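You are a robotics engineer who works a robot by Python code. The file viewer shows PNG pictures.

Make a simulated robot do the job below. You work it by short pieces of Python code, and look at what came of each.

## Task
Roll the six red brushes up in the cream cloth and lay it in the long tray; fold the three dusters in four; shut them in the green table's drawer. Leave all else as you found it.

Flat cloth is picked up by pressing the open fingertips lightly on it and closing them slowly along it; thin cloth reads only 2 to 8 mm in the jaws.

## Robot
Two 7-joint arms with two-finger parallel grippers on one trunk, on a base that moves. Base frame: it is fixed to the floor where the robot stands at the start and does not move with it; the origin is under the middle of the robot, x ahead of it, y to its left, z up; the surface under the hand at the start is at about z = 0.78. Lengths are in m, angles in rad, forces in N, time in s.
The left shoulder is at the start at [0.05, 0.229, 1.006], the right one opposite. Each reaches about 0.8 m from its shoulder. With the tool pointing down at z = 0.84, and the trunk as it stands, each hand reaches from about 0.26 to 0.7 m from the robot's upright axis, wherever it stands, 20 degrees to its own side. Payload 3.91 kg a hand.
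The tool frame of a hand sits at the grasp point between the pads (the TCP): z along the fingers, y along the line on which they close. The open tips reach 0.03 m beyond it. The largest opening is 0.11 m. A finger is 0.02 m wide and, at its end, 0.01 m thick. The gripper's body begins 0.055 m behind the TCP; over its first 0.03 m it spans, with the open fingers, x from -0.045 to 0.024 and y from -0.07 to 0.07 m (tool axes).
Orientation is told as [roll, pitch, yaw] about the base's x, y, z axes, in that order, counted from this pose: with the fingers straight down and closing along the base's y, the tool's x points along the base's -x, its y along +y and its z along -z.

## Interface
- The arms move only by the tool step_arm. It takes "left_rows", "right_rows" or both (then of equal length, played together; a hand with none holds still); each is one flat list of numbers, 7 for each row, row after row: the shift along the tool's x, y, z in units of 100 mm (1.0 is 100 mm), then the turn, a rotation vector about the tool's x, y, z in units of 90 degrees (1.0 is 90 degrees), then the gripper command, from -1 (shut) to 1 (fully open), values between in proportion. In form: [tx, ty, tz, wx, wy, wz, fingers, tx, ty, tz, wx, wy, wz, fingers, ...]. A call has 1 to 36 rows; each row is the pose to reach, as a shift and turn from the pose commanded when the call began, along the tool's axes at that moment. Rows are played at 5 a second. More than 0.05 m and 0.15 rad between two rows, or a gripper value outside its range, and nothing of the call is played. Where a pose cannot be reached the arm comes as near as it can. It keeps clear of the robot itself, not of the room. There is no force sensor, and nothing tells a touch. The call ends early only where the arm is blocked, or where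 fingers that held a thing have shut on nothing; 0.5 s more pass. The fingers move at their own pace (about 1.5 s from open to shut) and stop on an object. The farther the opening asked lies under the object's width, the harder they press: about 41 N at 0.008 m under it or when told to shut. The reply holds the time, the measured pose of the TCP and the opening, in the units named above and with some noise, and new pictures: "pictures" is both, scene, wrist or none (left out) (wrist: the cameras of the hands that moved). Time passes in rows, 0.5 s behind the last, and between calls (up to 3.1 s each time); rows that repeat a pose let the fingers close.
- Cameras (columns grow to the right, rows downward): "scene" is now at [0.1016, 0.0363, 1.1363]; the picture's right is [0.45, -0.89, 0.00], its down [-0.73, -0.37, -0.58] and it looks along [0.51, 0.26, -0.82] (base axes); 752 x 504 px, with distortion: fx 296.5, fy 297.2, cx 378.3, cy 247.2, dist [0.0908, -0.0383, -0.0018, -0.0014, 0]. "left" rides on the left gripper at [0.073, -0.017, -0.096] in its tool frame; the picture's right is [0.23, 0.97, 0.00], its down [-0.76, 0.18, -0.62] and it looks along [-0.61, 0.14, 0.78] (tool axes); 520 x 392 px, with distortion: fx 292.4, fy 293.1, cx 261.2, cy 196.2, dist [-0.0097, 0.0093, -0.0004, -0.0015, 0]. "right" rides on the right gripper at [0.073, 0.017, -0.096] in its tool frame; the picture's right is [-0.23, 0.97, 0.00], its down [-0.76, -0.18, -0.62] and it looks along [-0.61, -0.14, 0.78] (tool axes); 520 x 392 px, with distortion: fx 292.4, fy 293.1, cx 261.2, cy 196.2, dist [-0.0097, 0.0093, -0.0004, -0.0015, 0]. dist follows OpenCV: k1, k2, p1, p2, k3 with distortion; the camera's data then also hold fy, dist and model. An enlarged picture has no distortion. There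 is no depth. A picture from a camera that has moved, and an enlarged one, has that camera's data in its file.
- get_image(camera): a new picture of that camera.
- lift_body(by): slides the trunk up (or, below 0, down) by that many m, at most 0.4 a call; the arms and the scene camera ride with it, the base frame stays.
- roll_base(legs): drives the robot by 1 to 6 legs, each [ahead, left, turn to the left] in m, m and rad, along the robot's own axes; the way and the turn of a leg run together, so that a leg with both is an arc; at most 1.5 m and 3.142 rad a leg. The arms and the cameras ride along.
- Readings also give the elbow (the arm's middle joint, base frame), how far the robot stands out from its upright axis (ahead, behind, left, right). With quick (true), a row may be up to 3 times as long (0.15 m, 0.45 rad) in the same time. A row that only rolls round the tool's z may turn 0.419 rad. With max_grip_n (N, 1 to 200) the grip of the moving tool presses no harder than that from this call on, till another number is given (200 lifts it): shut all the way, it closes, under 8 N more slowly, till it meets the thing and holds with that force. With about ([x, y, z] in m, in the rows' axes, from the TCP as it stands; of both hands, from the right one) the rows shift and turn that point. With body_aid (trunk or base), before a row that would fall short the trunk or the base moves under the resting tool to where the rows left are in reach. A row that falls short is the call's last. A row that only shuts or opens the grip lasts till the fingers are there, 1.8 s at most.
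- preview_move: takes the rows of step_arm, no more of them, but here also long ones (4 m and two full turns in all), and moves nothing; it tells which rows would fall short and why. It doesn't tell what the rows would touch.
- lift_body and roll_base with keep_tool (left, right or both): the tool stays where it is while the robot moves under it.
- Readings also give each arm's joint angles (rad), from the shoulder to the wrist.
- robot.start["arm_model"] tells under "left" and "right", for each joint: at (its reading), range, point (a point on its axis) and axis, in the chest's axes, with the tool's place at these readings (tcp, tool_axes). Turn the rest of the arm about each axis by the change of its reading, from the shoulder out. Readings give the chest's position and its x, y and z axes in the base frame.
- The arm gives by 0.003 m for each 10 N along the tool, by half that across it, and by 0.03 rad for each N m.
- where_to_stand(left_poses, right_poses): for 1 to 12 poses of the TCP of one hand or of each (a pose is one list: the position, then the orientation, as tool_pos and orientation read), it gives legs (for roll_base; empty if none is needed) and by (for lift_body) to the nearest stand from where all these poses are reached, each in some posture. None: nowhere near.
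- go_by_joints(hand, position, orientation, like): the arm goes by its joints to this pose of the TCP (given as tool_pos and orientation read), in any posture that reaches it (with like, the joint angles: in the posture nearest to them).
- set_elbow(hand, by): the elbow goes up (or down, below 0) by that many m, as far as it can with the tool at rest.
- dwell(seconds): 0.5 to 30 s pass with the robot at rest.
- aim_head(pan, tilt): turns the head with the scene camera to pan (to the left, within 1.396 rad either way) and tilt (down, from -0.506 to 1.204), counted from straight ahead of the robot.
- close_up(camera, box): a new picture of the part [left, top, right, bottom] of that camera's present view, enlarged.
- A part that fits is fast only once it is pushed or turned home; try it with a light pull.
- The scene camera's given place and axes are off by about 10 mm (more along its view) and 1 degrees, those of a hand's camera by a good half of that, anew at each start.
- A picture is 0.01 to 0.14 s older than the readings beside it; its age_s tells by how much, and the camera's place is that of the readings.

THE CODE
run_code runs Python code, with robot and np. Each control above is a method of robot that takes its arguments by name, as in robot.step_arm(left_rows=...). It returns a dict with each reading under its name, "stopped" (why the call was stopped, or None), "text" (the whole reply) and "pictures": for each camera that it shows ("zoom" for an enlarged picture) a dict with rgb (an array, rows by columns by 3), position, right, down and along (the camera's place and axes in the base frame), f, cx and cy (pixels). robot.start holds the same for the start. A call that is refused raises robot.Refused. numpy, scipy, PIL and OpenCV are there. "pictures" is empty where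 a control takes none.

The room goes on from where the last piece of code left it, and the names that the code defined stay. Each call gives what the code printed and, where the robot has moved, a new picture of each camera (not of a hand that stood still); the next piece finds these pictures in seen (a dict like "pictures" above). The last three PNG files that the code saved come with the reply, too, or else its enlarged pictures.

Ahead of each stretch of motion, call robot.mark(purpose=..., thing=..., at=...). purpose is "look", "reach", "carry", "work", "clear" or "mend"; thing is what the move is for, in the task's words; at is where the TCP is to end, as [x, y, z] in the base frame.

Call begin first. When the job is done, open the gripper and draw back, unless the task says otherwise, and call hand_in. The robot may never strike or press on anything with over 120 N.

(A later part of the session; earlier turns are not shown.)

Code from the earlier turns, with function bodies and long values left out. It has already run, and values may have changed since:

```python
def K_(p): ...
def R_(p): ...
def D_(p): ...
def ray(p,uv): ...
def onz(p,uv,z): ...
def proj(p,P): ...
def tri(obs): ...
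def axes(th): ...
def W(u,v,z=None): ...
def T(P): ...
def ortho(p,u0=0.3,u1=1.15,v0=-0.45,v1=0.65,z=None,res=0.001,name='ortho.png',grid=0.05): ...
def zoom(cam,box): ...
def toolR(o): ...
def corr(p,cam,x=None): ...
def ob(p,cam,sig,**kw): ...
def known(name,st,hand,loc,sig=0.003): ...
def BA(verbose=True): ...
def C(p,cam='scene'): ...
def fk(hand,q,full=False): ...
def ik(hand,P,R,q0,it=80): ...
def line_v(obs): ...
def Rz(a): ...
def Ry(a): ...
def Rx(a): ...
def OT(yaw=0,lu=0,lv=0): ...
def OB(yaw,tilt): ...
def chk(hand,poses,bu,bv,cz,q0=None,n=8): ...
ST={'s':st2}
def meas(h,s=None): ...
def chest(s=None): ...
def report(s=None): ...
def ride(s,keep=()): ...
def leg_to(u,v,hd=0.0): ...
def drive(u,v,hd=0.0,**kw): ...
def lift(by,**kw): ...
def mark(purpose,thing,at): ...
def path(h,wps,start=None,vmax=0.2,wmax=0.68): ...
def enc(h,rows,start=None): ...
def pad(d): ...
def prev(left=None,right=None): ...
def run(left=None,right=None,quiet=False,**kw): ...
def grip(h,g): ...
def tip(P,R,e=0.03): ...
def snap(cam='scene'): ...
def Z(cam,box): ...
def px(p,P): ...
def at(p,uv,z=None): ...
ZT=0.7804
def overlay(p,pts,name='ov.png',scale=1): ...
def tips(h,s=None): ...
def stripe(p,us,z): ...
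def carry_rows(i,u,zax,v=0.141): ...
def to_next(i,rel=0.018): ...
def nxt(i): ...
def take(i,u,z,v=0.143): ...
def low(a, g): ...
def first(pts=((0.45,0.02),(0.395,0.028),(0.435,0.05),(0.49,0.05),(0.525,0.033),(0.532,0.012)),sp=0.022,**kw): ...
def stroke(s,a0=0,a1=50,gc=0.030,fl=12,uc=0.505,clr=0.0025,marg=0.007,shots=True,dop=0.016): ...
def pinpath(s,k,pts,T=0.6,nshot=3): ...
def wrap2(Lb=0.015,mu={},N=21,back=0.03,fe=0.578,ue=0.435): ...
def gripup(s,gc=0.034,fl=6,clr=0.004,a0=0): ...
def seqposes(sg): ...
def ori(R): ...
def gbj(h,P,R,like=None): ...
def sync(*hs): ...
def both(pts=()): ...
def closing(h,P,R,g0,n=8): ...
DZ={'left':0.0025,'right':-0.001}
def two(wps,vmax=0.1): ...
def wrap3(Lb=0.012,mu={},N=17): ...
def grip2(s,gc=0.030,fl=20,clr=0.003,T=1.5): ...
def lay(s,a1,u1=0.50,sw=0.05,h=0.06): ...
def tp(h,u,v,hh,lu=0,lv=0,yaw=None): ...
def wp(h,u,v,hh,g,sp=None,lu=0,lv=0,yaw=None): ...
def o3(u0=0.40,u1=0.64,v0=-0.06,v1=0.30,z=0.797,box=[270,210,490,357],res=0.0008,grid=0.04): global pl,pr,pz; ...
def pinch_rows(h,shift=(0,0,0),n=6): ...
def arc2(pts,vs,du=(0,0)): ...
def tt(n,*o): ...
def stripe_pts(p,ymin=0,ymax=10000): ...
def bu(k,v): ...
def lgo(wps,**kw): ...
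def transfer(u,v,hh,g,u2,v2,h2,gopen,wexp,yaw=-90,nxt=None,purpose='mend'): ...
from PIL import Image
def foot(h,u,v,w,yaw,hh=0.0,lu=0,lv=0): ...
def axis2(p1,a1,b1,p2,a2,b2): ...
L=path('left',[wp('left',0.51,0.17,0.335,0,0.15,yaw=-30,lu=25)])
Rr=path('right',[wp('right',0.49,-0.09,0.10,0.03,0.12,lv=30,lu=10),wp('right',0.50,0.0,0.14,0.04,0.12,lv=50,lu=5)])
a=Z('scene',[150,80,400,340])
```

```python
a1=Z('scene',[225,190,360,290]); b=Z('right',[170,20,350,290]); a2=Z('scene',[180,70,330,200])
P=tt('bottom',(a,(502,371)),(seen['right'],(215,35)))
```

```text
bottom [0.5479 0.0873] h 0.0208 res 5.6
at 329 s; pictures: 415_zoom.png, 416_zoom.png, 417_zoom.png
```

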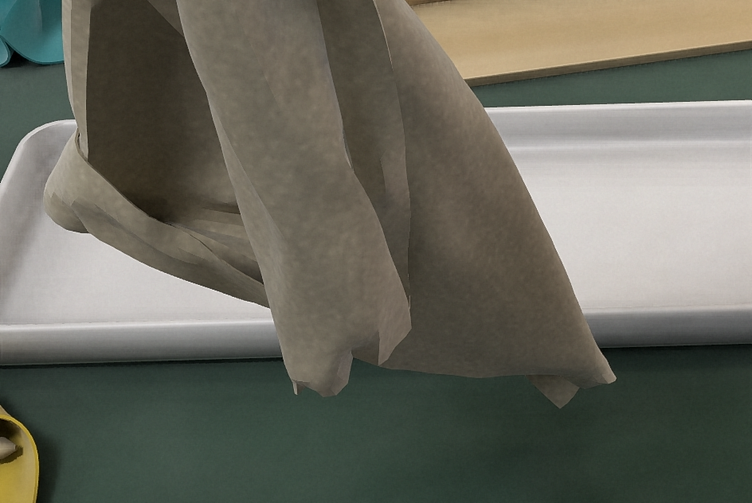

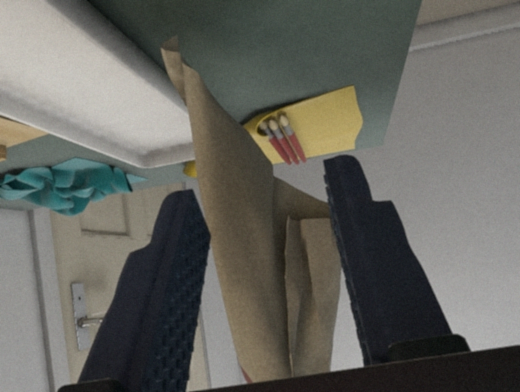

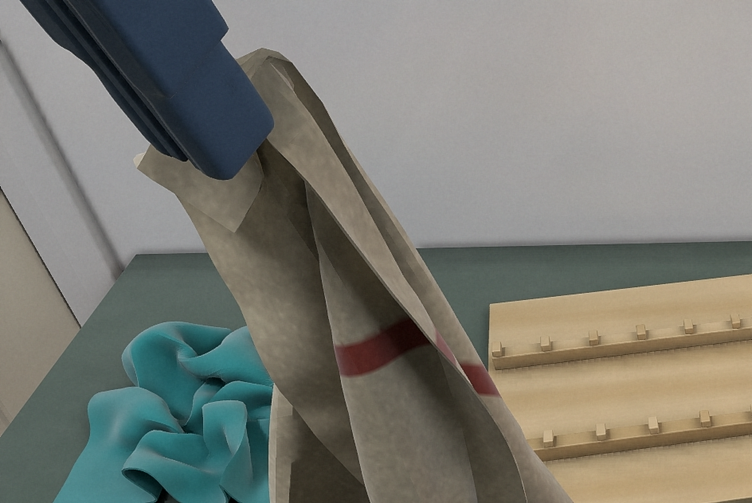

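```python
b2=Z('right',[260,120,340,200]); a3=Z('scene',[255,235,310,280]); c=Z('left',[140,0,340,150])
for uv in ((295,392),(335,395),(383,365),(410,325)):
    for uv2 in ((288,218),(330,215),(275,180)):
        tt(str((uv,uv2)),(a1,uv),(b,uv2))
```

```text
((295, 392), (288, 218)) [0.5068 0.1711] h 0.1202 res 11.5
((295, 392), (330, 215)) [0.4851 0.1646] h 0.1299 res 0.1
((295, 392), (275, 180)) [0.52   0.1822] h 0.0922 res 5.0
((335, 395), (288, 218)) [0.5047 0.1586] h 0.1215 res 11.7
((335, 395), (330, 215)) [0.484 0.153] h 0.1307 res 0.7
((335, 395), (275, 180)) [0.5173 0.1684] h 0.0947 res 5.5
((383, 365), (288, 218)) [0.5065 0.1442] h 0.1256 res 7.1
((383, 365), (330, 215)) [0.4863 0.139 ] h 0.1345 res 3.1
((383, 365), (275, 180)) [0.5183 0.1523] h 0.1007 res 1.0
((410, 325), (288, 218)) [0.5101 0.1363] h 0.1300 res 1.2
((410, 325), (330, 215)) [0.49   0.1308] h 0.1389 res 8.5
((410, 325), (275, 180)) [0.5215 0.1431] h 0.1064 res 5.1
at 329 s; pictures: 418_zoom.png, 419_zoom.png, 420_zoom.png
```

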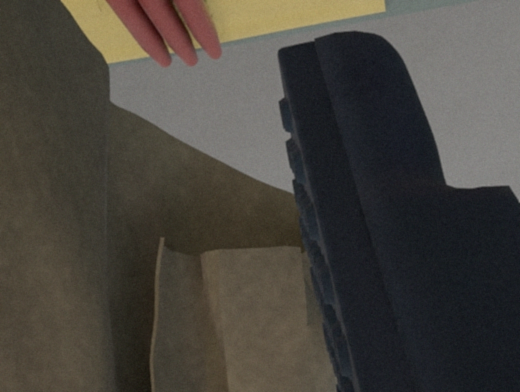

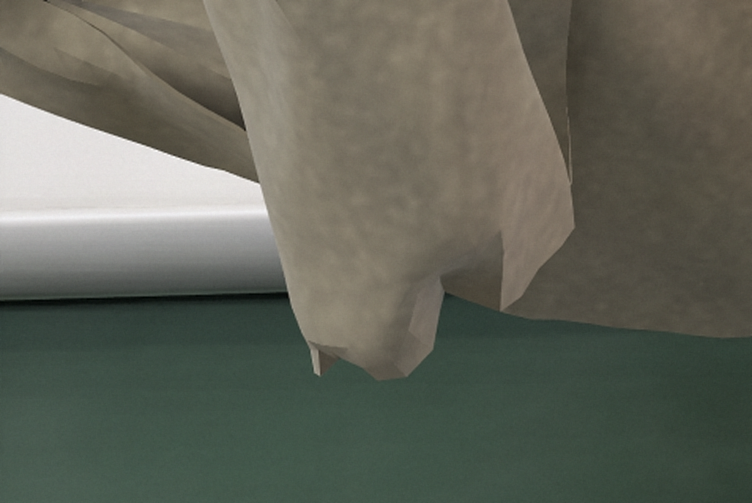

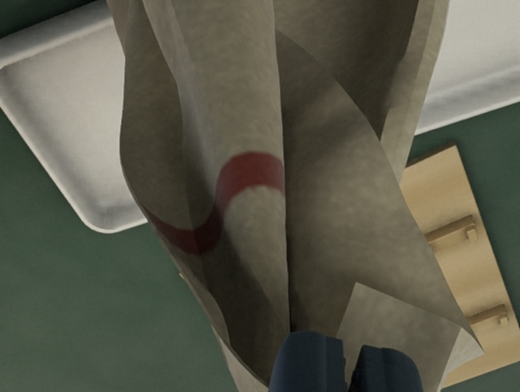

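```python
mark('reach','cream cloth',tp('right',0.497,0.148,0.13,lv=50)[0])
Rr=path('right',[wp('right',0.497,0.06,0.148,0.036,0.12,lv=52),wp('right',0.497,0.105,0.145,0.036,0.08,lv=55)])
if prev(None,Rr): run(None,Rr)
b=Z('right',[170,40,370,240]); a=Z('scene',[250,210,350,290])
```

```text
6 rows: every row is in reach
left tcp [0.4975 0.1694 1.1454] tip [0.51   0.1696 1.1181] err mm [ 0.2 -0.6  0.3] deg [0.2 0.3 0.2] w 0.002 q [ 2.33  0.77 -1.67  2.04  1.84 -1.58  0.74]
right tcp [0.4986 0.0799 0.941 ] tip [0.4985 0.1044 0.9236] err mm [ 1.6 -0.5 -0.6] deg [-0.4  0.4  0.1] w 0.0374 q [ 1.23  0.56 -1.36  1.93  1.61 -0.78 -0.36]
chest [0.0991 0.019  1.1043] t 330.8
at 331 s; pictures: scene, right, 423_zoom.png, 424_zoom.png
```

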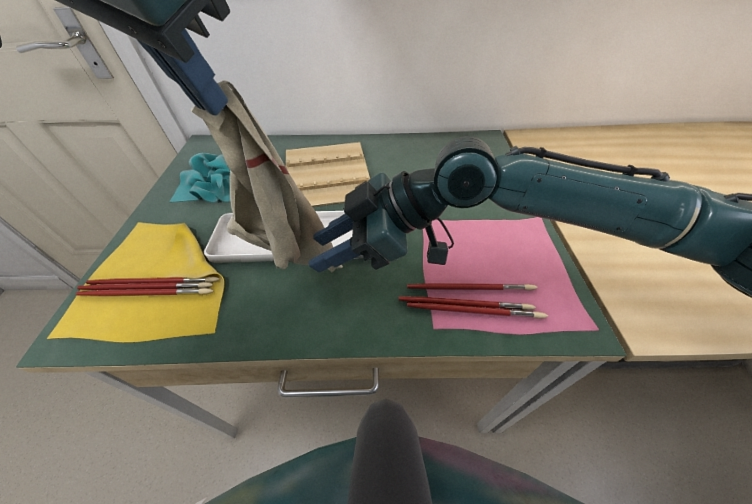

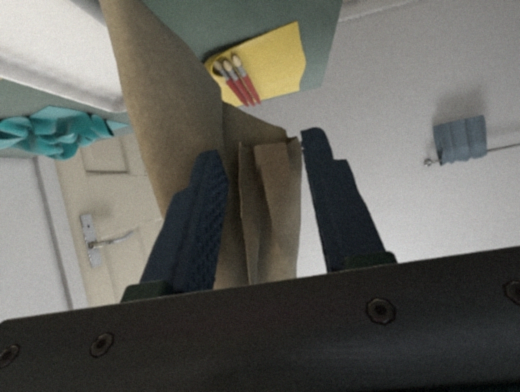

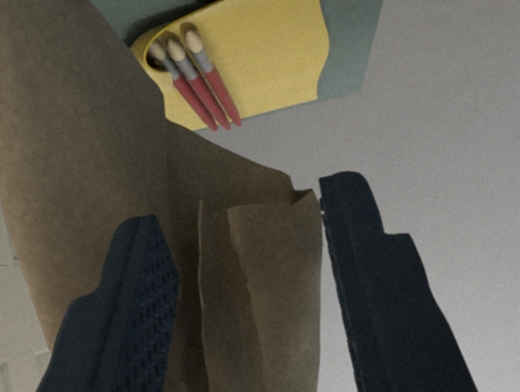

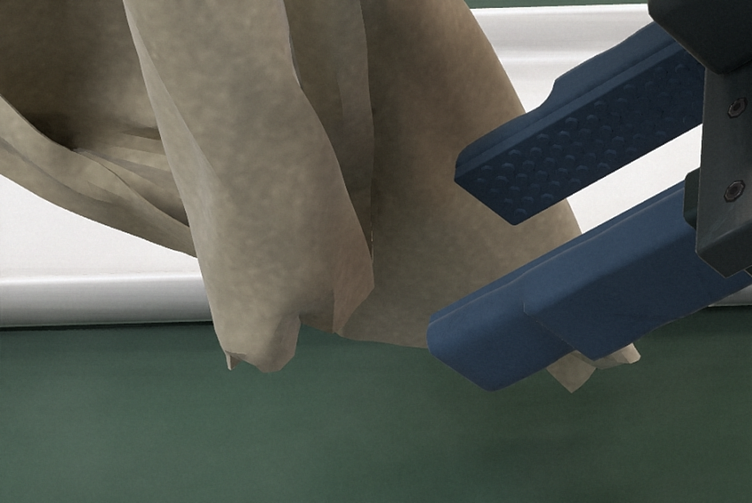

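```python
tt('spike RR',(b,(201,201)),(b2,(162,238)))
tt('spike RS',(b,(201,201)),(a,(372,255)))
tt('spike RS2',(b,(201,201)),(a,(374,288)))
tt('fold RR',(b,(228,208)),(b2,(201,252)))
tt('fold RS',(b,(228,208)),(a,(337,333)))
tt('near RS',(b,(312,190)),(a,(230,368)))
tt('near RS',(b,(300,203)),(a,(270,372)))
tt('ftip near',(b,(320,179)),(a,(492,390)))
tt('ftip far',(b,(155,216)),(a,(515,224)))
```

```text
spike RR [0.5106 0.136 ] h 0.1296 res 0.5
spike RS [0.5127 0.1372] h 0.1310 res 1.9
spike RS2 [0.5096 0.1366] h 0.1287 res 1.9
fold RR [0.5049 0.1493] h 0.1318 res 0.2
fold RS [0.5    0.1433] h 0.1296 res 5.3
near RS [0.4792 0.1628] h 0.1318 res 2.5
near RS [0.4809 0.1541] h 0.1339 res 1.3
ftip near [0.4742 0.1041] h 0.1349 res 1.4
ftip far [0.5178 0.1035] h 0.1366 res 0.9
at 331 s; pictures: none, as the robot has not moved
```

```python
Rr=path('right',[wp('right',0.499,0.151,0.135,0.036,0.06,lv=55)])
run(None,Rr,quiet=True,max_grip_n=30)
run(None,grip('right',0.0),quiet=True); print('w',ST['s']['right_grip_width'])
assert ST['s']['right_grip_width']>0.001
Rr=path('right',[wp('right',0.50,0.09,0.16,0,0.12,lv=50),wp('right',0.51,0.02,0.25,0,0.15,lv=40,lu=10),wp('right',0.51,0.01,0.31,0,0.12,lv=35,lu=20)])
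L=path('left',[wp('left',0.51,0.20,0.32,0,('t',1.8),yaw=-45,lu=22)])
if prev(L,Rr):
    mark('mend','cream cloth',Rr[-1][0]); run(L,Rr)
a=Z('scene',[150,70,450,300])
```

```text
w 0.0024
10 rows: every row is in reach
left tcp [0.4991 0.1991 1.1311] tip [0.5103 0.1991 1.1033] err mm [ 0.3 -0.9  0.4] deg [-0.1  0.   0.2] w 0.002 q [ 2.28  0.86 -1.66  2.06  1.83 -1.61  0.41]
right tcp [ 0.502  -0.0066  1.1119] tip [0.5122 0.0095 1.0887] err mm [ 2.3 -0.4 -0.6] deg [-0.3  0.4 -0.2] w 0.0024 q [ 1.76  0.67 -1.23  2.08  1.63 -1.27  0.03]
chest [0.0992 0.0189 1.1043] t 336.9
at 337 s; pictures: scene, right, left, 430_zoom.png
```

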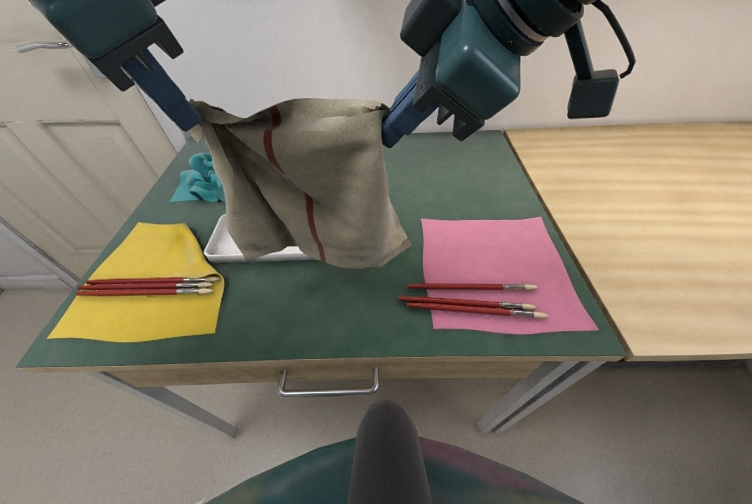

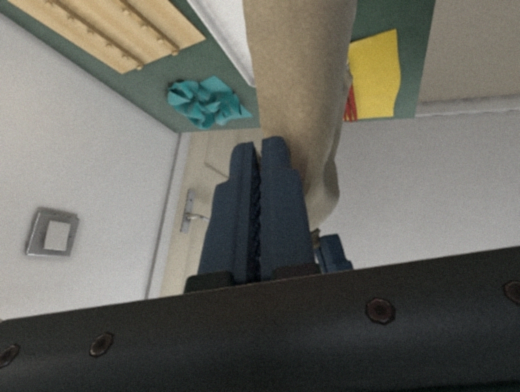

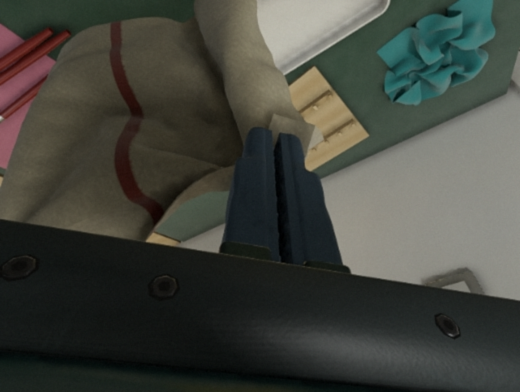

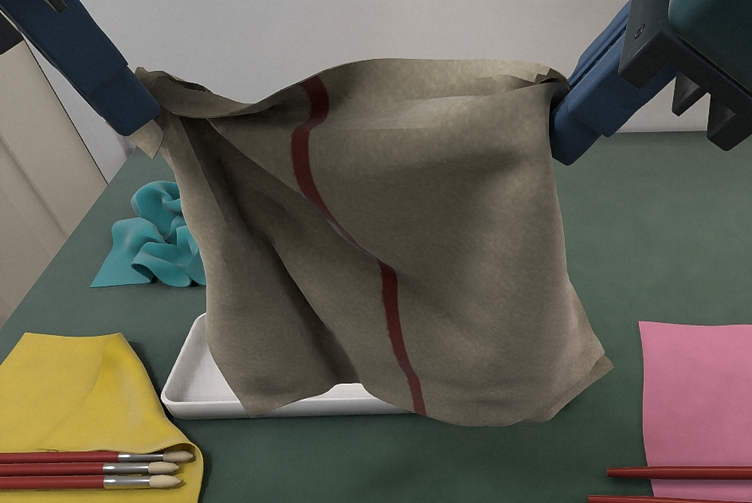

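```python
import os,glob
a1=Z('scene',[300,80,410,160]); a2=Z('scene',[175,80,285,160])
p0=robot.start['pictures']['scene']; Image.fromarray(p0['rgb']).resize((1504,1008),Image.LANCZOS).save('/tmp/start.png')
Image.fromarray(a1['rgb']).save('/tmp/a1.png'); Image.fromarray(a2['rgb']).save('/tmp/a2.png')
```

```text
at 339 s; pictures: start.png, a1.png, a2.png
```

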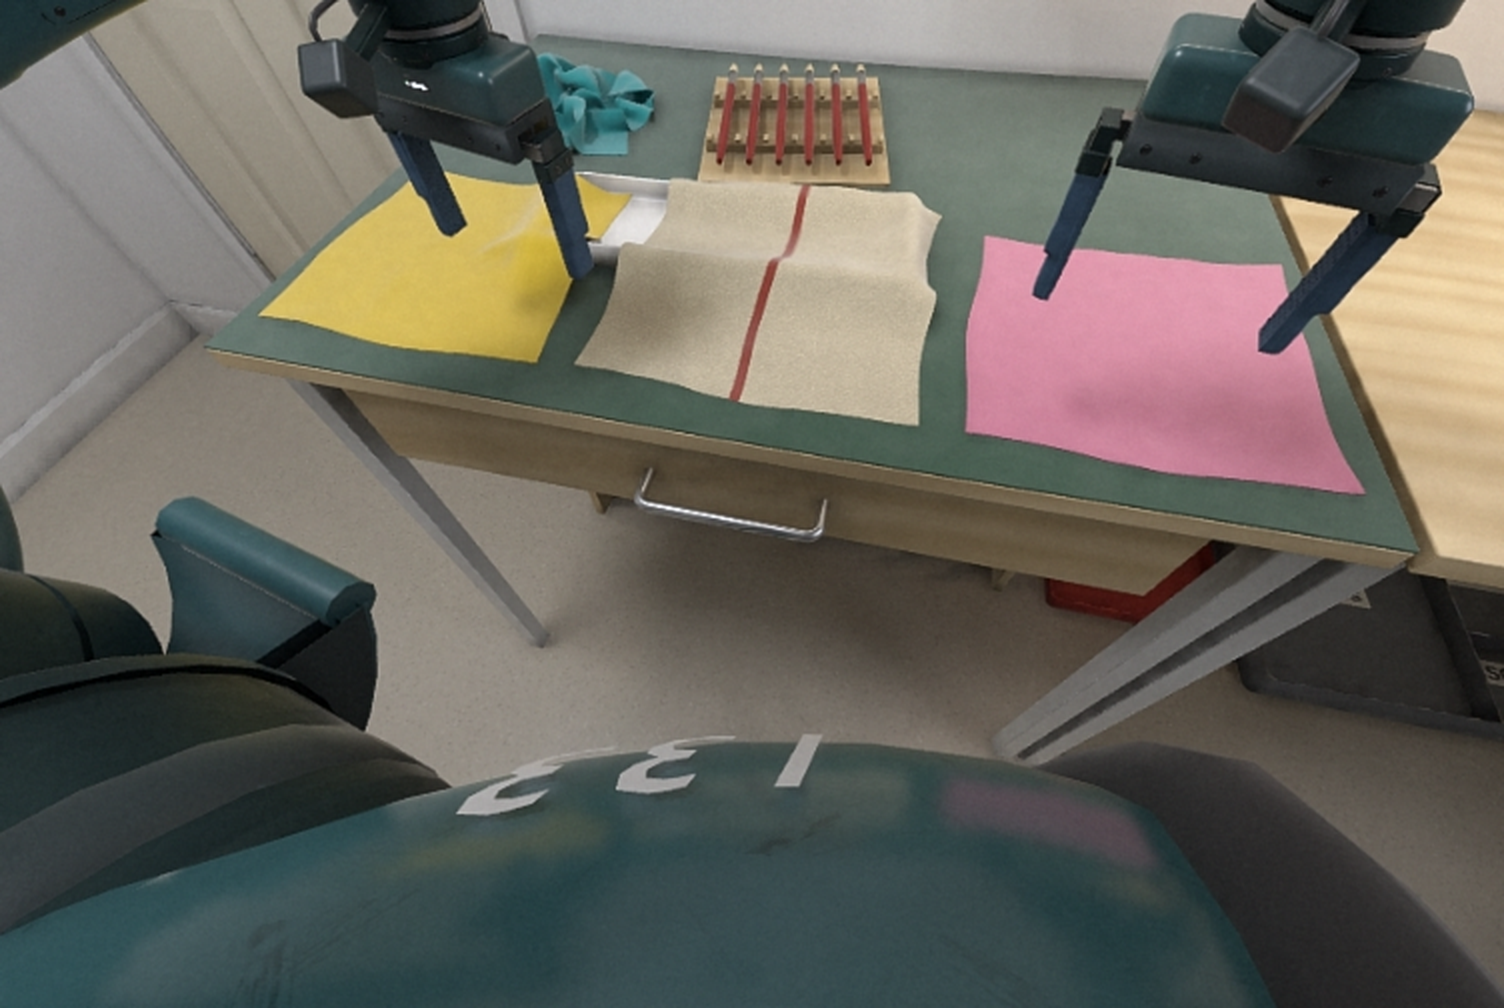

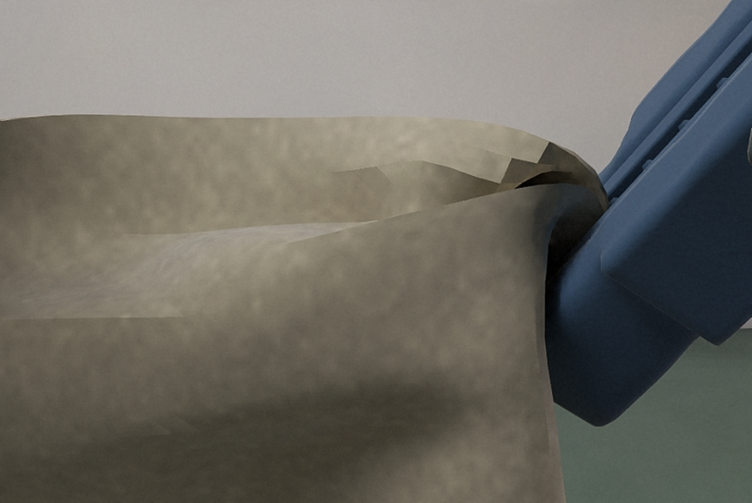

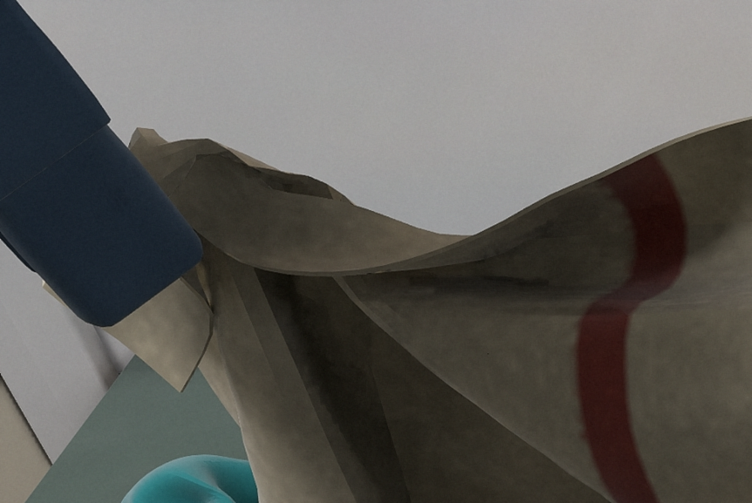

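```python
L=path('left',[wp('left',0.51,0.225,0.32,0,('t',1.2),yaw=-70,lu=20,lv=-10)])
Rr=path('right',[wp('right',0.51,-0.008,0.32,0,('t',1.2),lv=25,lu=20)])
if prev(L,Rr): run(L,Rr)
a=Z('scene',[130,60,460,300]); a1=Z('scene',[320,70,430,150]); a2=Z('scene',[150,70,290,170])
```

```text
6 rows: every row is in reach
left tcp [0.4996 0.2269 1.131 ] tip [0.5098 0.2218 1.1033] err mm [-0.1 -3.   0.3] deg [-0.4  0.1 -0.3] w 0.002 q [ 2.22  1.03 -1.61  2.05  1.9  -1.54 -0.13]
right tcp [ 0.5024 -0.0175  1.1234] tip [ 0.5125 -0.0056  1.0978] err mm [ 2.6  2.4 -1.5] deg [ 0.   0.4 -0.1] w 0.0024 q [ 1.86  0.61 -1.26  2.01  1.69 -1.44 -0.02]
chest [0.0991 0.0191 1.1047] t 340.5
at 342 s; pictures: scene, right, left, 436_zoom.png, 437_zoom.png, 438_zoom.png
```

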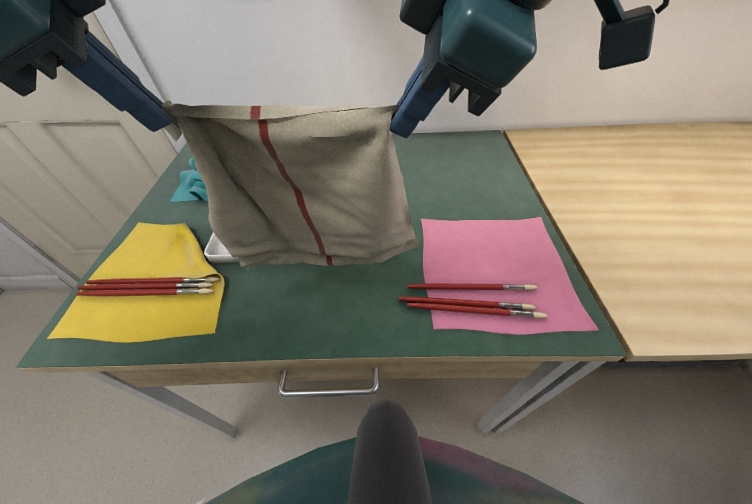

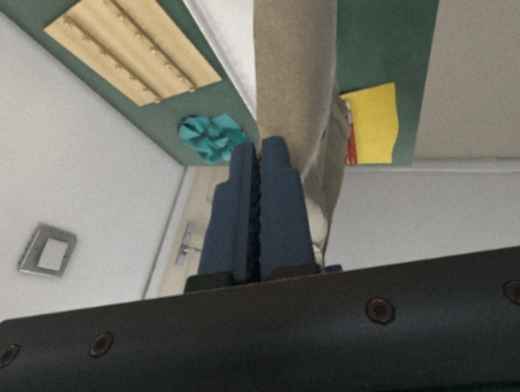

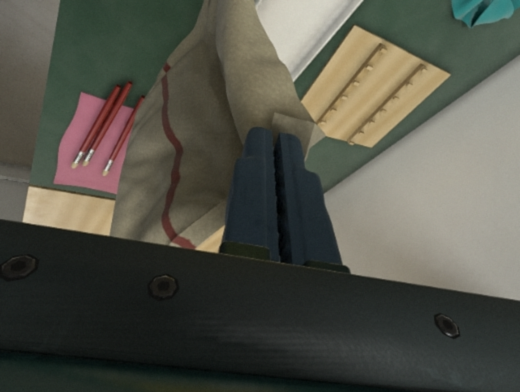

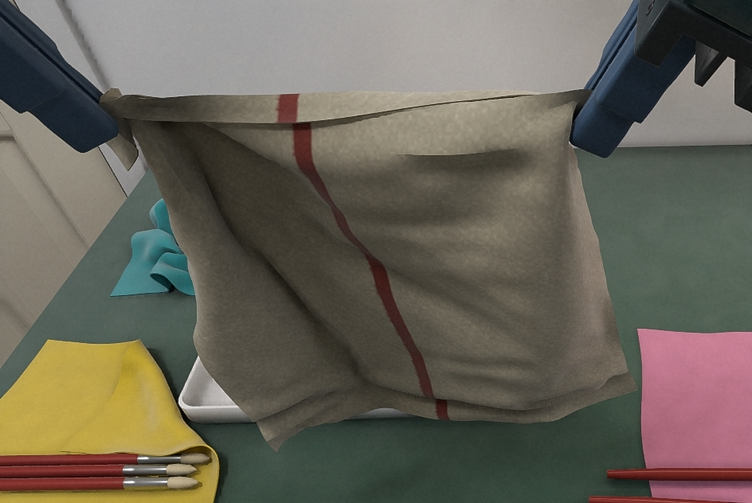

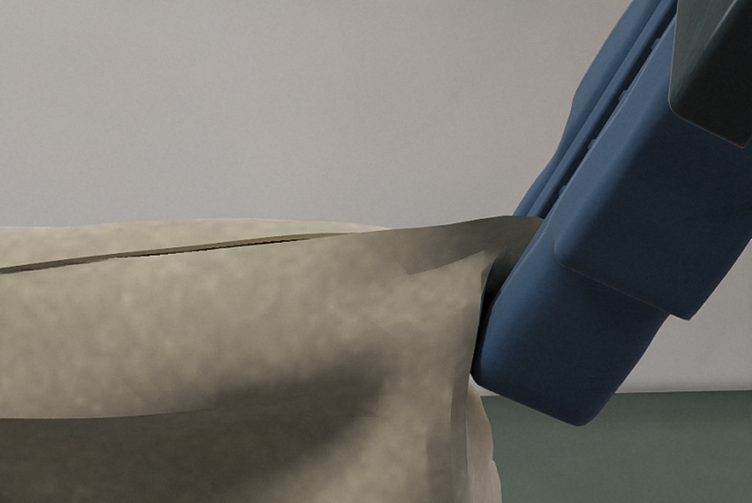

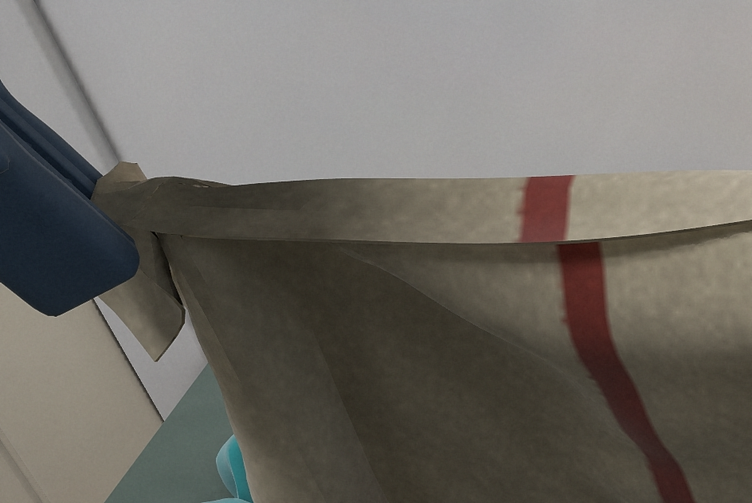

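```python
def onu(p,uv,u):
    A=at(p,uv,ZT); B=at(p,uv,ZT+0.1); P=A+(B-A)*(u-A[0])/(B[0]-A[0]); return (P-[0,0,ZT]).round(4)
for uv in ((443,418),(435,398),(275,448),(635,388),(288,95),(288,122)):
    print(uv,onu(a,uv,0.51),onu(a,uv,0.53))
a1=Z('scene',[225,215,330,285]); a2=Z('scene',[320,215,425,285]); b=Z('right',[220,0,380,160])
```

```text
(443, 418) [0.51   0.094  0.1139] [0.53   0.0993 0.0889]
(435, 398) [0.51   0.0964 0.1356] [0.53   0.1019 0.1122]
(275, 448) [0.51   0.2224 0.0824] [0.53   0.2369 0.0552]
(635, 388) [ 0.51   -0.0378  0.1418] [ 0.53   -0.0419  0.1187]
(288, 95) [0.51   0.1302 0.3401] [0.53   0.1381 0.3312]
(288, 122) [0.51   0.134  0.3281] [0.53   0.1422 0.3184]
at 343 s; pictures: 440_zoom.png, 441_zoom.png, 442_zoom.png
```

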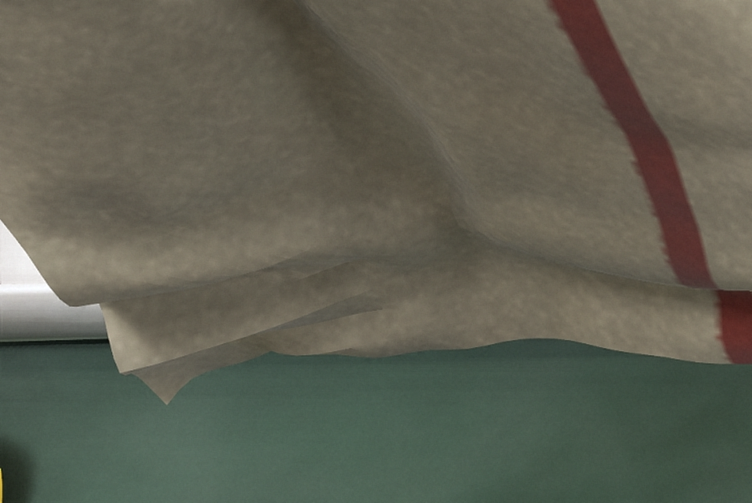

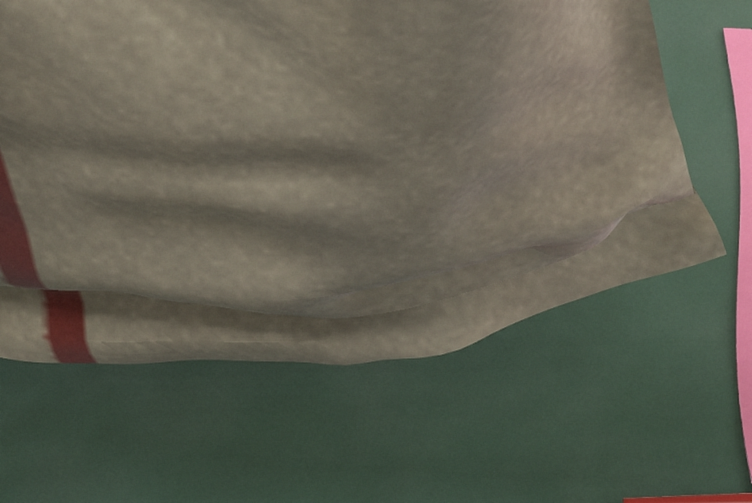

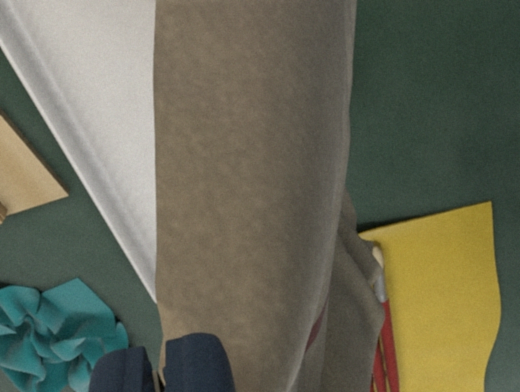

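```python
L=path('left',[wp('left',0.505,0.235,0.27,0,('t',0.8),yaw=-80,lu=10,lv=-30),wp('left',0.50,0.16,0.19,0,('t',1.0),yaw=-90,lv=-52)])
Rr=path('right',[wp('right',0.51,0.035,0.345,0,('t',0.8),lv=28,lu=20),wp('right',0.51,0.07,0.38,0,('t',1.0),lv=30,lu=20)])
print([round(np.linalg.norm((l[0]+l[1][:,2]*0.03)-(r[0]+r[1][:,2]*0.03)),3) for l,r in zip(L,Rr)],len(L),len(Rr))
prev(L,Rr)
```

```text
[np.float64(0.229), np.float64(0.223), np.float64(0.217), np.float64(0.212), np.float64(0.208), np.float64(0.203), np.float64(0.2), np.float64(0.201), np.float64(0.207)] 9 9
9 rows: every row is in reach
at 343 s; pictures: scene
```

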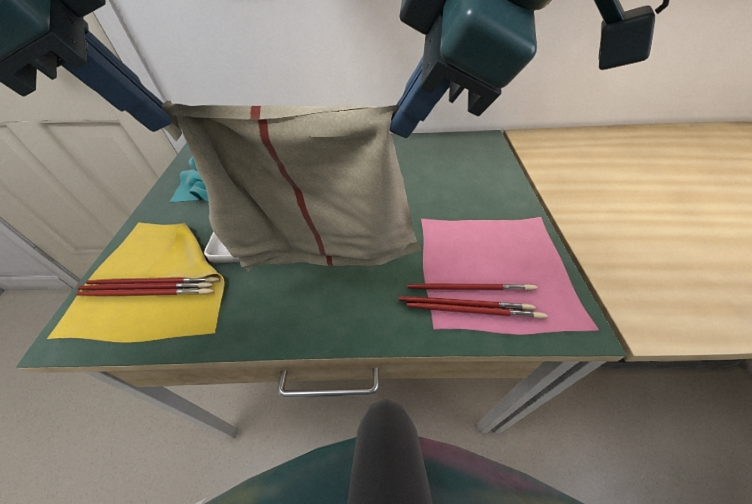

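```python
mark('mend','cream cloth',L[-1][0])
run(L,Rr,quiet=True)
run(grip('left',0.036),quiet=True)
lgo([wp('left',0.50,0.20,0.17,0.036,0.1,yaw=-90,lv=-53),wp('left',0.50,0.21,0.125,0.036,0.1,yaw=-90,lv=-55)])
a=Z('scene',[230,130,450,330]); c=Z('left',[140,20,400,290])
```

```text
left tcp [0.4998 0.2341 0.9257] tip [0.4997 0.2095 0.9084] err mm [-0.2 -0.5  0.6] deg [0.2 0.3 0. ] w 0.036 q [ 1.49  1.31 -1.7   1.91  2.43 -0.97 -1.35]
right tcp [0.5033 0.0556 1.1821] tip [0.5134 0.0697 1.1576] err mm [ 3.6 -0.3 -1.7] deg [-0.1  0.4 -0.1] w 0.0024 q [ 1.96  0.39 -1.23  1.79  1.72 -1.42  0.05]
chest [0.0992 0.0189 1.1039] t 348.0
at 349 s; pictures: scene, right, left, 448_zoom.png, 449_zoom.png
```

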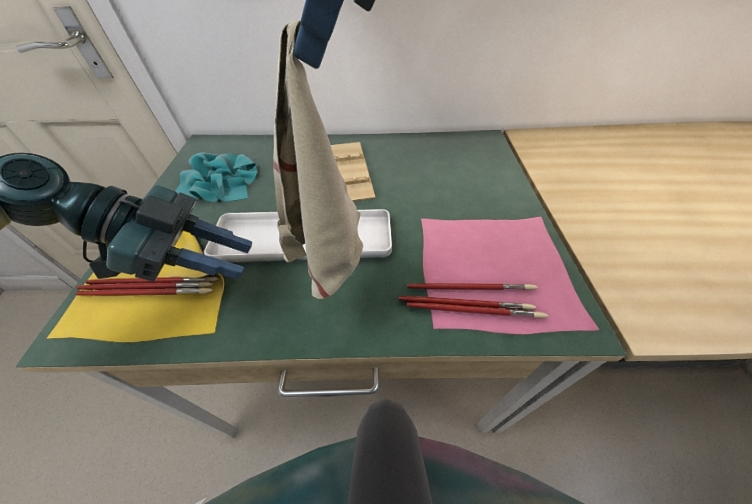

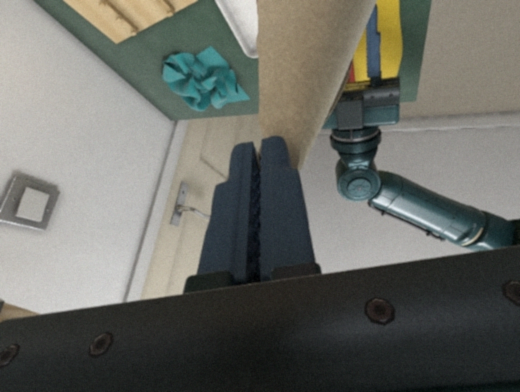

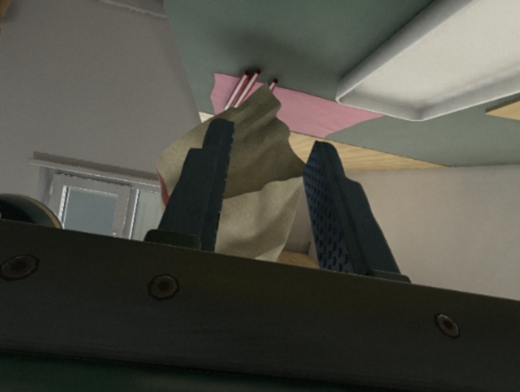

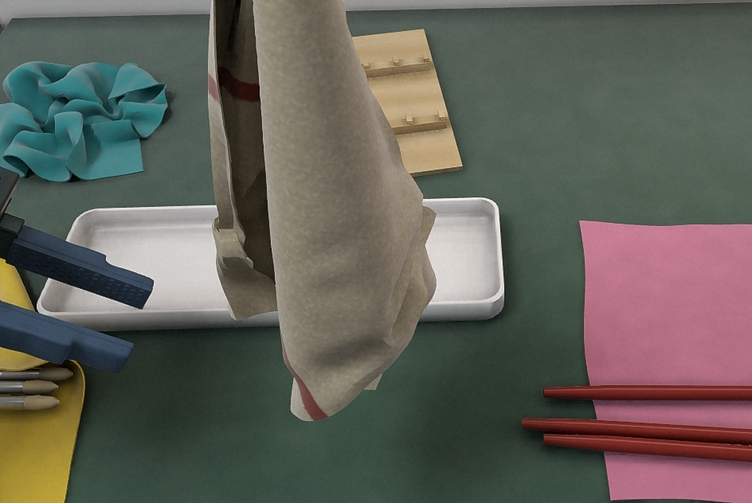

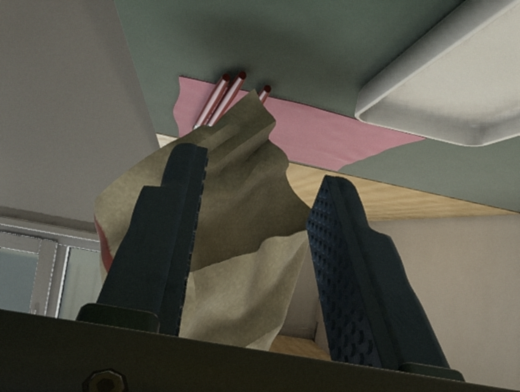

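```python
a1=Z('scene',[260,205,340,270]); a2=Z('scene',[260,120,340,230]); b=Z('right',[290,0,420,130])
```

```text
at 350 s; pictures: 451_zoom.png, 452_zoom.png, 453_zoom.png
```

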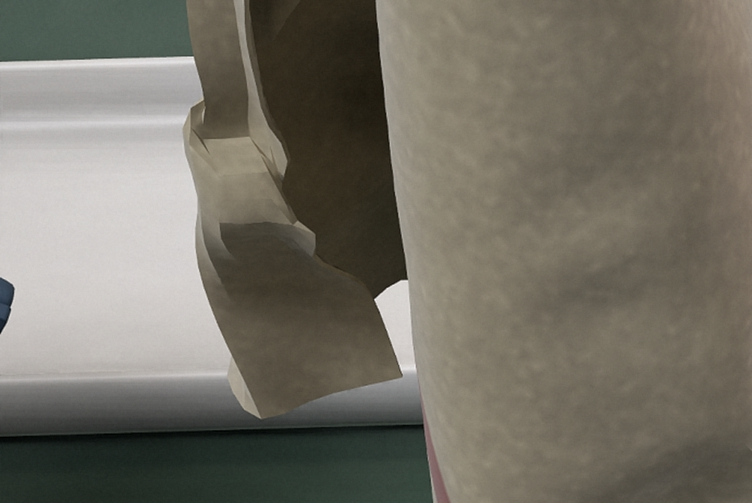

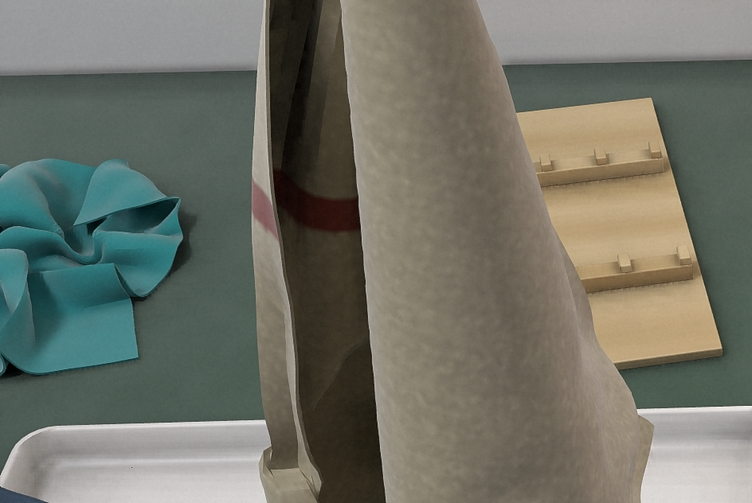

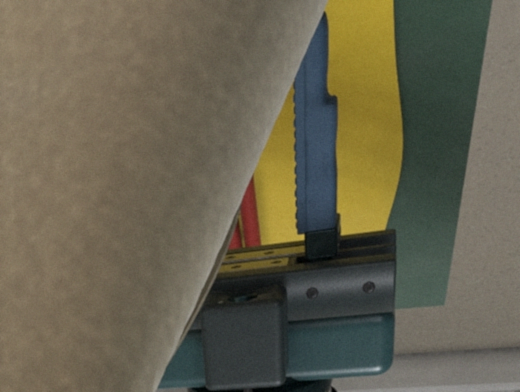

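```python
for uv in ((402,377),(262,418),(225,140)):
    print(uv,[onu(a1,uv,u) for u in (0.47,0.49,0.51,0.53)])
print([onu(a2,(265,215),u) for u in (0.47,0.49,0.51,0.53)])
for u in (0.47,0.49,0.51,0.53):
    print(u,px(c,onu(a1,(402,377),u)+[0,0,ZT]),px(c,onu(a1,(262,418),u)+[0,0,ZT]))
```

```text
(402, 377) [array([0.47  , 0.1155, 0.1768]), array([0.49  , 0.1235, 0.153 ]), array([0.51  , 0.1314, 0.1291]), array([0.53  , 0.1394, 0.1053])]
(262, 418) [array([0.47  , 0.1407, 0.167 ]), array([0.49  , 0.1508, 0.1423]), array([0.51  , 0.1609, 0.1177]), array([0.53  , 0.1709, 0.093 ])]
(225, 140) [array([0.47  , 0.13  , 0.2309]), array([0.49  , 0.1392, 0.2116]), array([0.51  , 0.1483, 0.1922]), array([0.53  , 0.1575, 0.1729])]
[array([0.47  , 0.1149, 0.3024]), array([0.49  , 0.1228, 0.289 ]), array([0.51  , 0.1308, 0.2756]), array([0.53  , 0.1387, 0.2622])]
0.47 [[157.7046 272.5185]] [[157.7295 258.3184]]
0.49 [[203.4818 236.754 ]] [[210.0202 215.488 ]]
0.51 [[251.8289 198.808 ]] [[266.8442 169.1322]]
0.53 [[302.9238 158.8839]] [[328.8402 118.3564]]
at 350 s; pictures: none, as the robot has not moved
```

```python
mark('reach','cream cloth',tp('left',0.485,0.15,0.16,lv=-55)[0])
lgo([wp('left',0.485,0.20,0.195,0.036,0.1,yaw=-90,lv=-55)])
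c=Z('left',[160,30,380,250]); a1=Z('scene',[260,205,340,270])
```

```text
left tcp [0.4842 0.2241 0.9953] tip [0.4842 0.1996 0.978 ] err mm [-0.8 -0.5  0.2] deg [0.1 0.3 0.1] w 0.036 q [ 1.63  1.36 -1.64  2.01  2.43 -1.04 -1.16]
right tcp [0.5032 0.0556 1.1823] tip [0.5133 0.0696 1.1578] err mm [ 3.4 -0.3 -1.5] deg [-0.1  0.4 -0.1] w 0.0024 q [ 1.96  0.39 -1.23  1.8   1.72 -1.42  0.05]
chest [0.0991 0.0189 1.1047] t 351.7
at 352 s; pictures: scene, left, 455_zoom.png, 456_zoom.png
```

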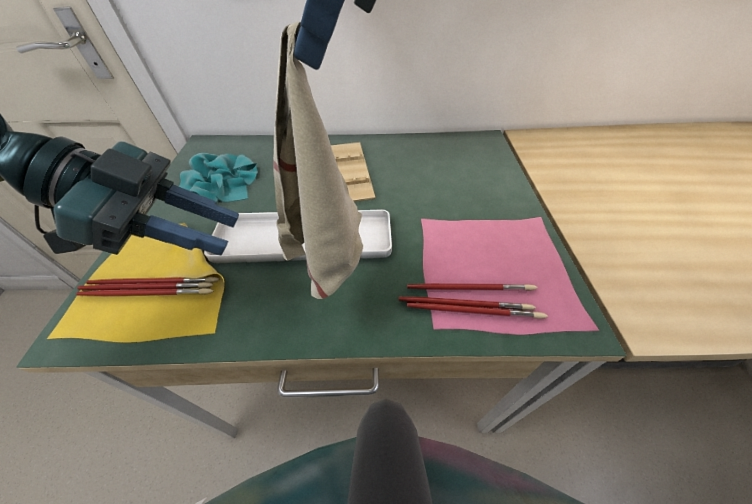

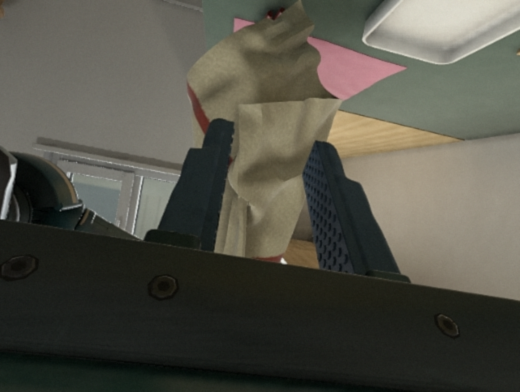

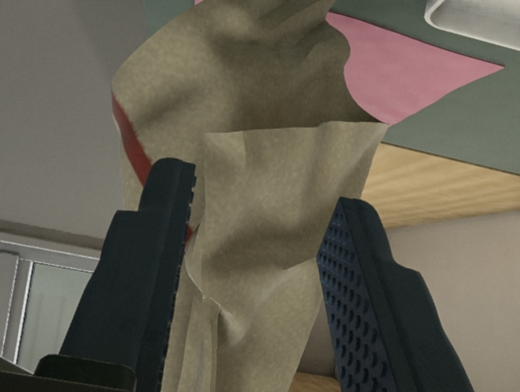

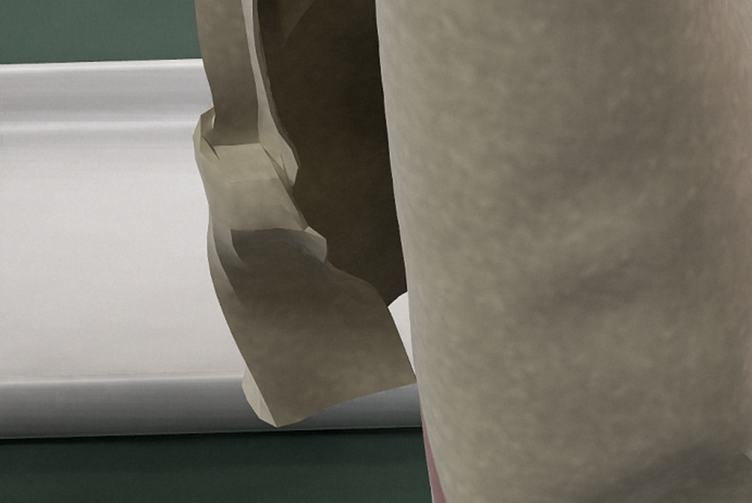

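```python
P=tt('fold',(c,(204,133)),(a1,(278,427)))
tt('crumple',(c,(208,298)),(a1,(208,140)))
tt('far',(c,(388,124)),(a1,(390,305)))
a=Z('scene',[180,190,340,290])
print([px(c,onu(a1,(415,382),u)+[0,0,ZT]) for u in (0.48,0.49,0.5,0.51)],[onu(a1,(415,382),u) for u in (0.48,0.49,0.5,0.51)])
overlay(c,tips('left'),'ov.png',2)
```

```text
fold [0.468  0.1373] h 0.1694 res 0.8
crumple [0.4797 0.1362] h 0.2277 res 3.7
far [0.5311 0.1351] h 0.1424 res 10.3
[array([[230.748 , 137.5576]]), array([[261.4162, 111.9683]]), array([[292.9531,  85.6541]]), array([[325.3445,  58.8356]])] [array([0.48  , 0.1176, 0.1645]), array([0.49  , 0.1215, 0.1525]), array([0.5   , 0.1254, 0.1405]), array([0.51  , 0.1293, 0.1286])]
at 352 s; pictures: ov.png
```

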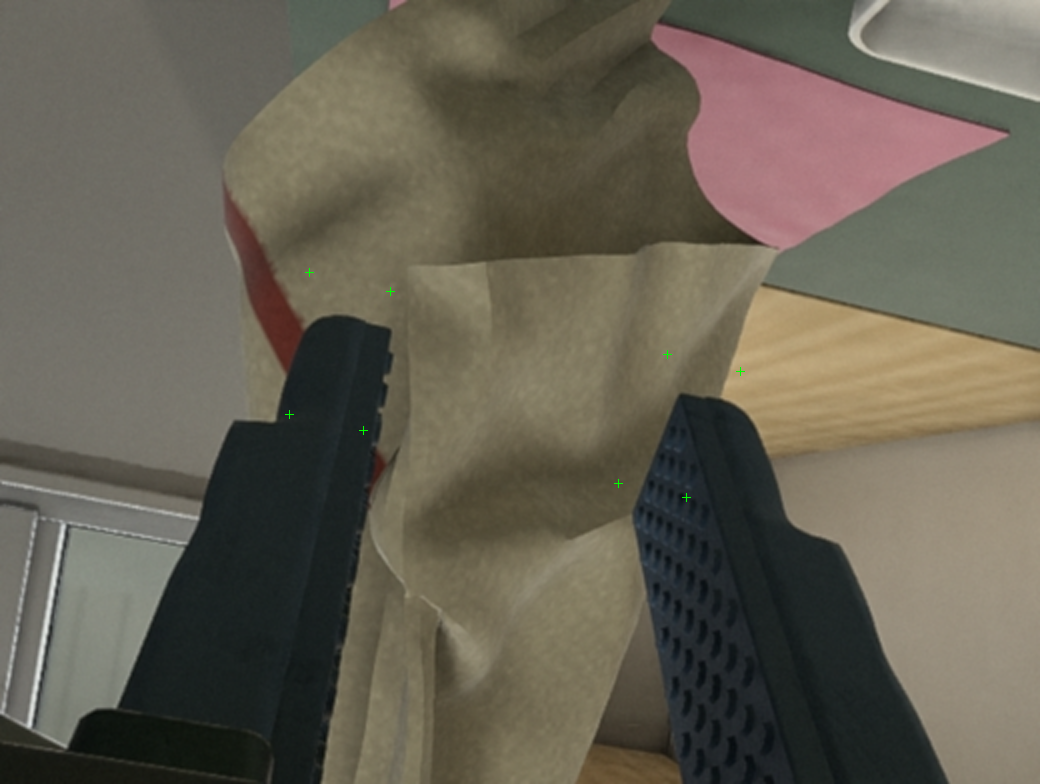

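```python
def wb(h,u,v,hh,g,yaw,tilt,sp=None):
    R=OB(yaw,tilt); P=tip([u,v,ZT+DZ[h]+hh],R); return (P,R,g) if sp is None else (P,R,g,sp)
print(np.abs(OB(-90,55)-OT(-90,0,-55)).max())
L=path('left',[wb('left',0.455,0.185,0.195,0.04,-60,55,0.1),wb('left',0.452,0.149,0.185,0.04,-36,52,0.08),wb('left',0.481,0.129,0.170,0.04,-36,52,0.05)])
if prev(L):
    run(L)
c=Z('left',[160,30,380,250]); a1=Z('scene',[230,205,340,290])
```

```text
1.8188829204768093e-16
11 rows: left hand would fall short: row 5, 6, 7, 8, 9, 10, 11 (row 5: joint 4 at its end (1 is at the shoulder); short by 0.011 m and 0.105 rad; the last pose is in reach with the trunk moved by -0.15 m; with body_aid the robot looks for a place from which the rows are in reach)
at 352 s; pictures: scene, 460_zoom.png, 461_zoom.png
```

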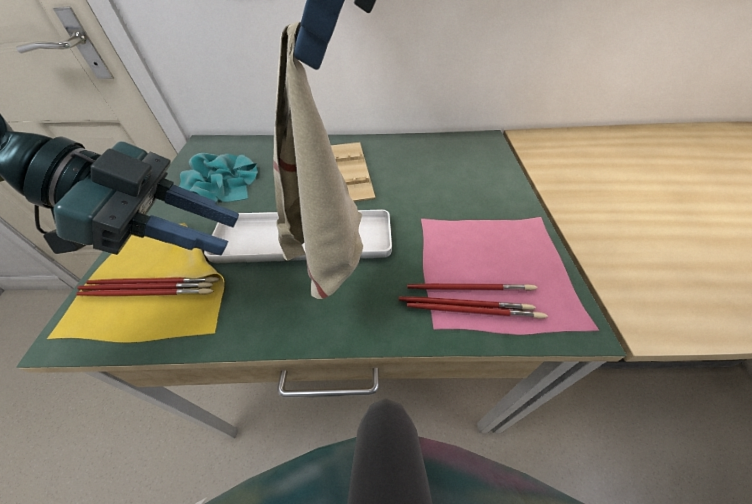

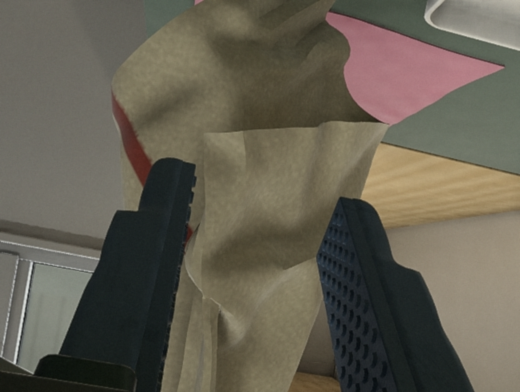

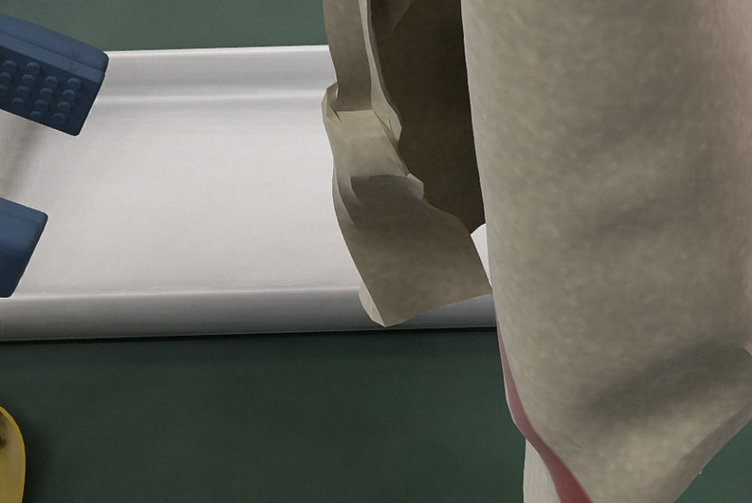

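```python
for yaw,tl in ((-45,40),(-40,35),(-55,48),(-50,42)):
    d=np.array([np.cos(np.radians(yaw)),np.sin(np.radians(yaw))]); T_=np.array([0.481,0.129]); S_=T_-0.033*d
    L=path('left',[wb('left',0.46,0.18,0.195,0.04,(yaw-90)/2,(tl+55)/2,0.1),wb('left',*S_,0.185,0.04,yaw,tl,0.08),wb('left',*T_,0.169,0.04,yaw,tl,0.05)])
    print(yaw,tl); prev(L)
```

```text
-45 40
10 rows: left hand would fall short: row 6, 7, 8, 9 (row 6: joint 4 at its end (1 is at the shoulder); short by 0.012 m and 0.14 rad; another posture of the arm reaches the last pose; with body_aid the robot looks for a place from which the rows are in reach)
-40 35
11 rows: left hand would fall short: row 6, 7, 8, 9 (row 6: joint 4 at its end (1 is at the shoulder); short by 0.006 m and 0.052 rad; another posture of the arm reaches the last pose; with body_aid the robot looks for a place from which the rows are in reach)
-55 48
9 rows: left hand would fall short: row 6 (row 6: joint 4 at its end (1 is at the shoulder); short by 0.007 m and 0.017 rad; another posture of the arm reaches the last pose; with body_aid the robot looks for a place from which the rows are in reach)
-50 42
10 rows: left hand would fall short: row 6, 7, 8 (row 6: joint 4 at its end (1 is at the shoulder); short by 0.006 m and 0.052 rad; another posture of the arm reaches the last pose; with body_aid the robot looks for a place from which the rows are in reach)
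at 352 s; pictures: scene
```

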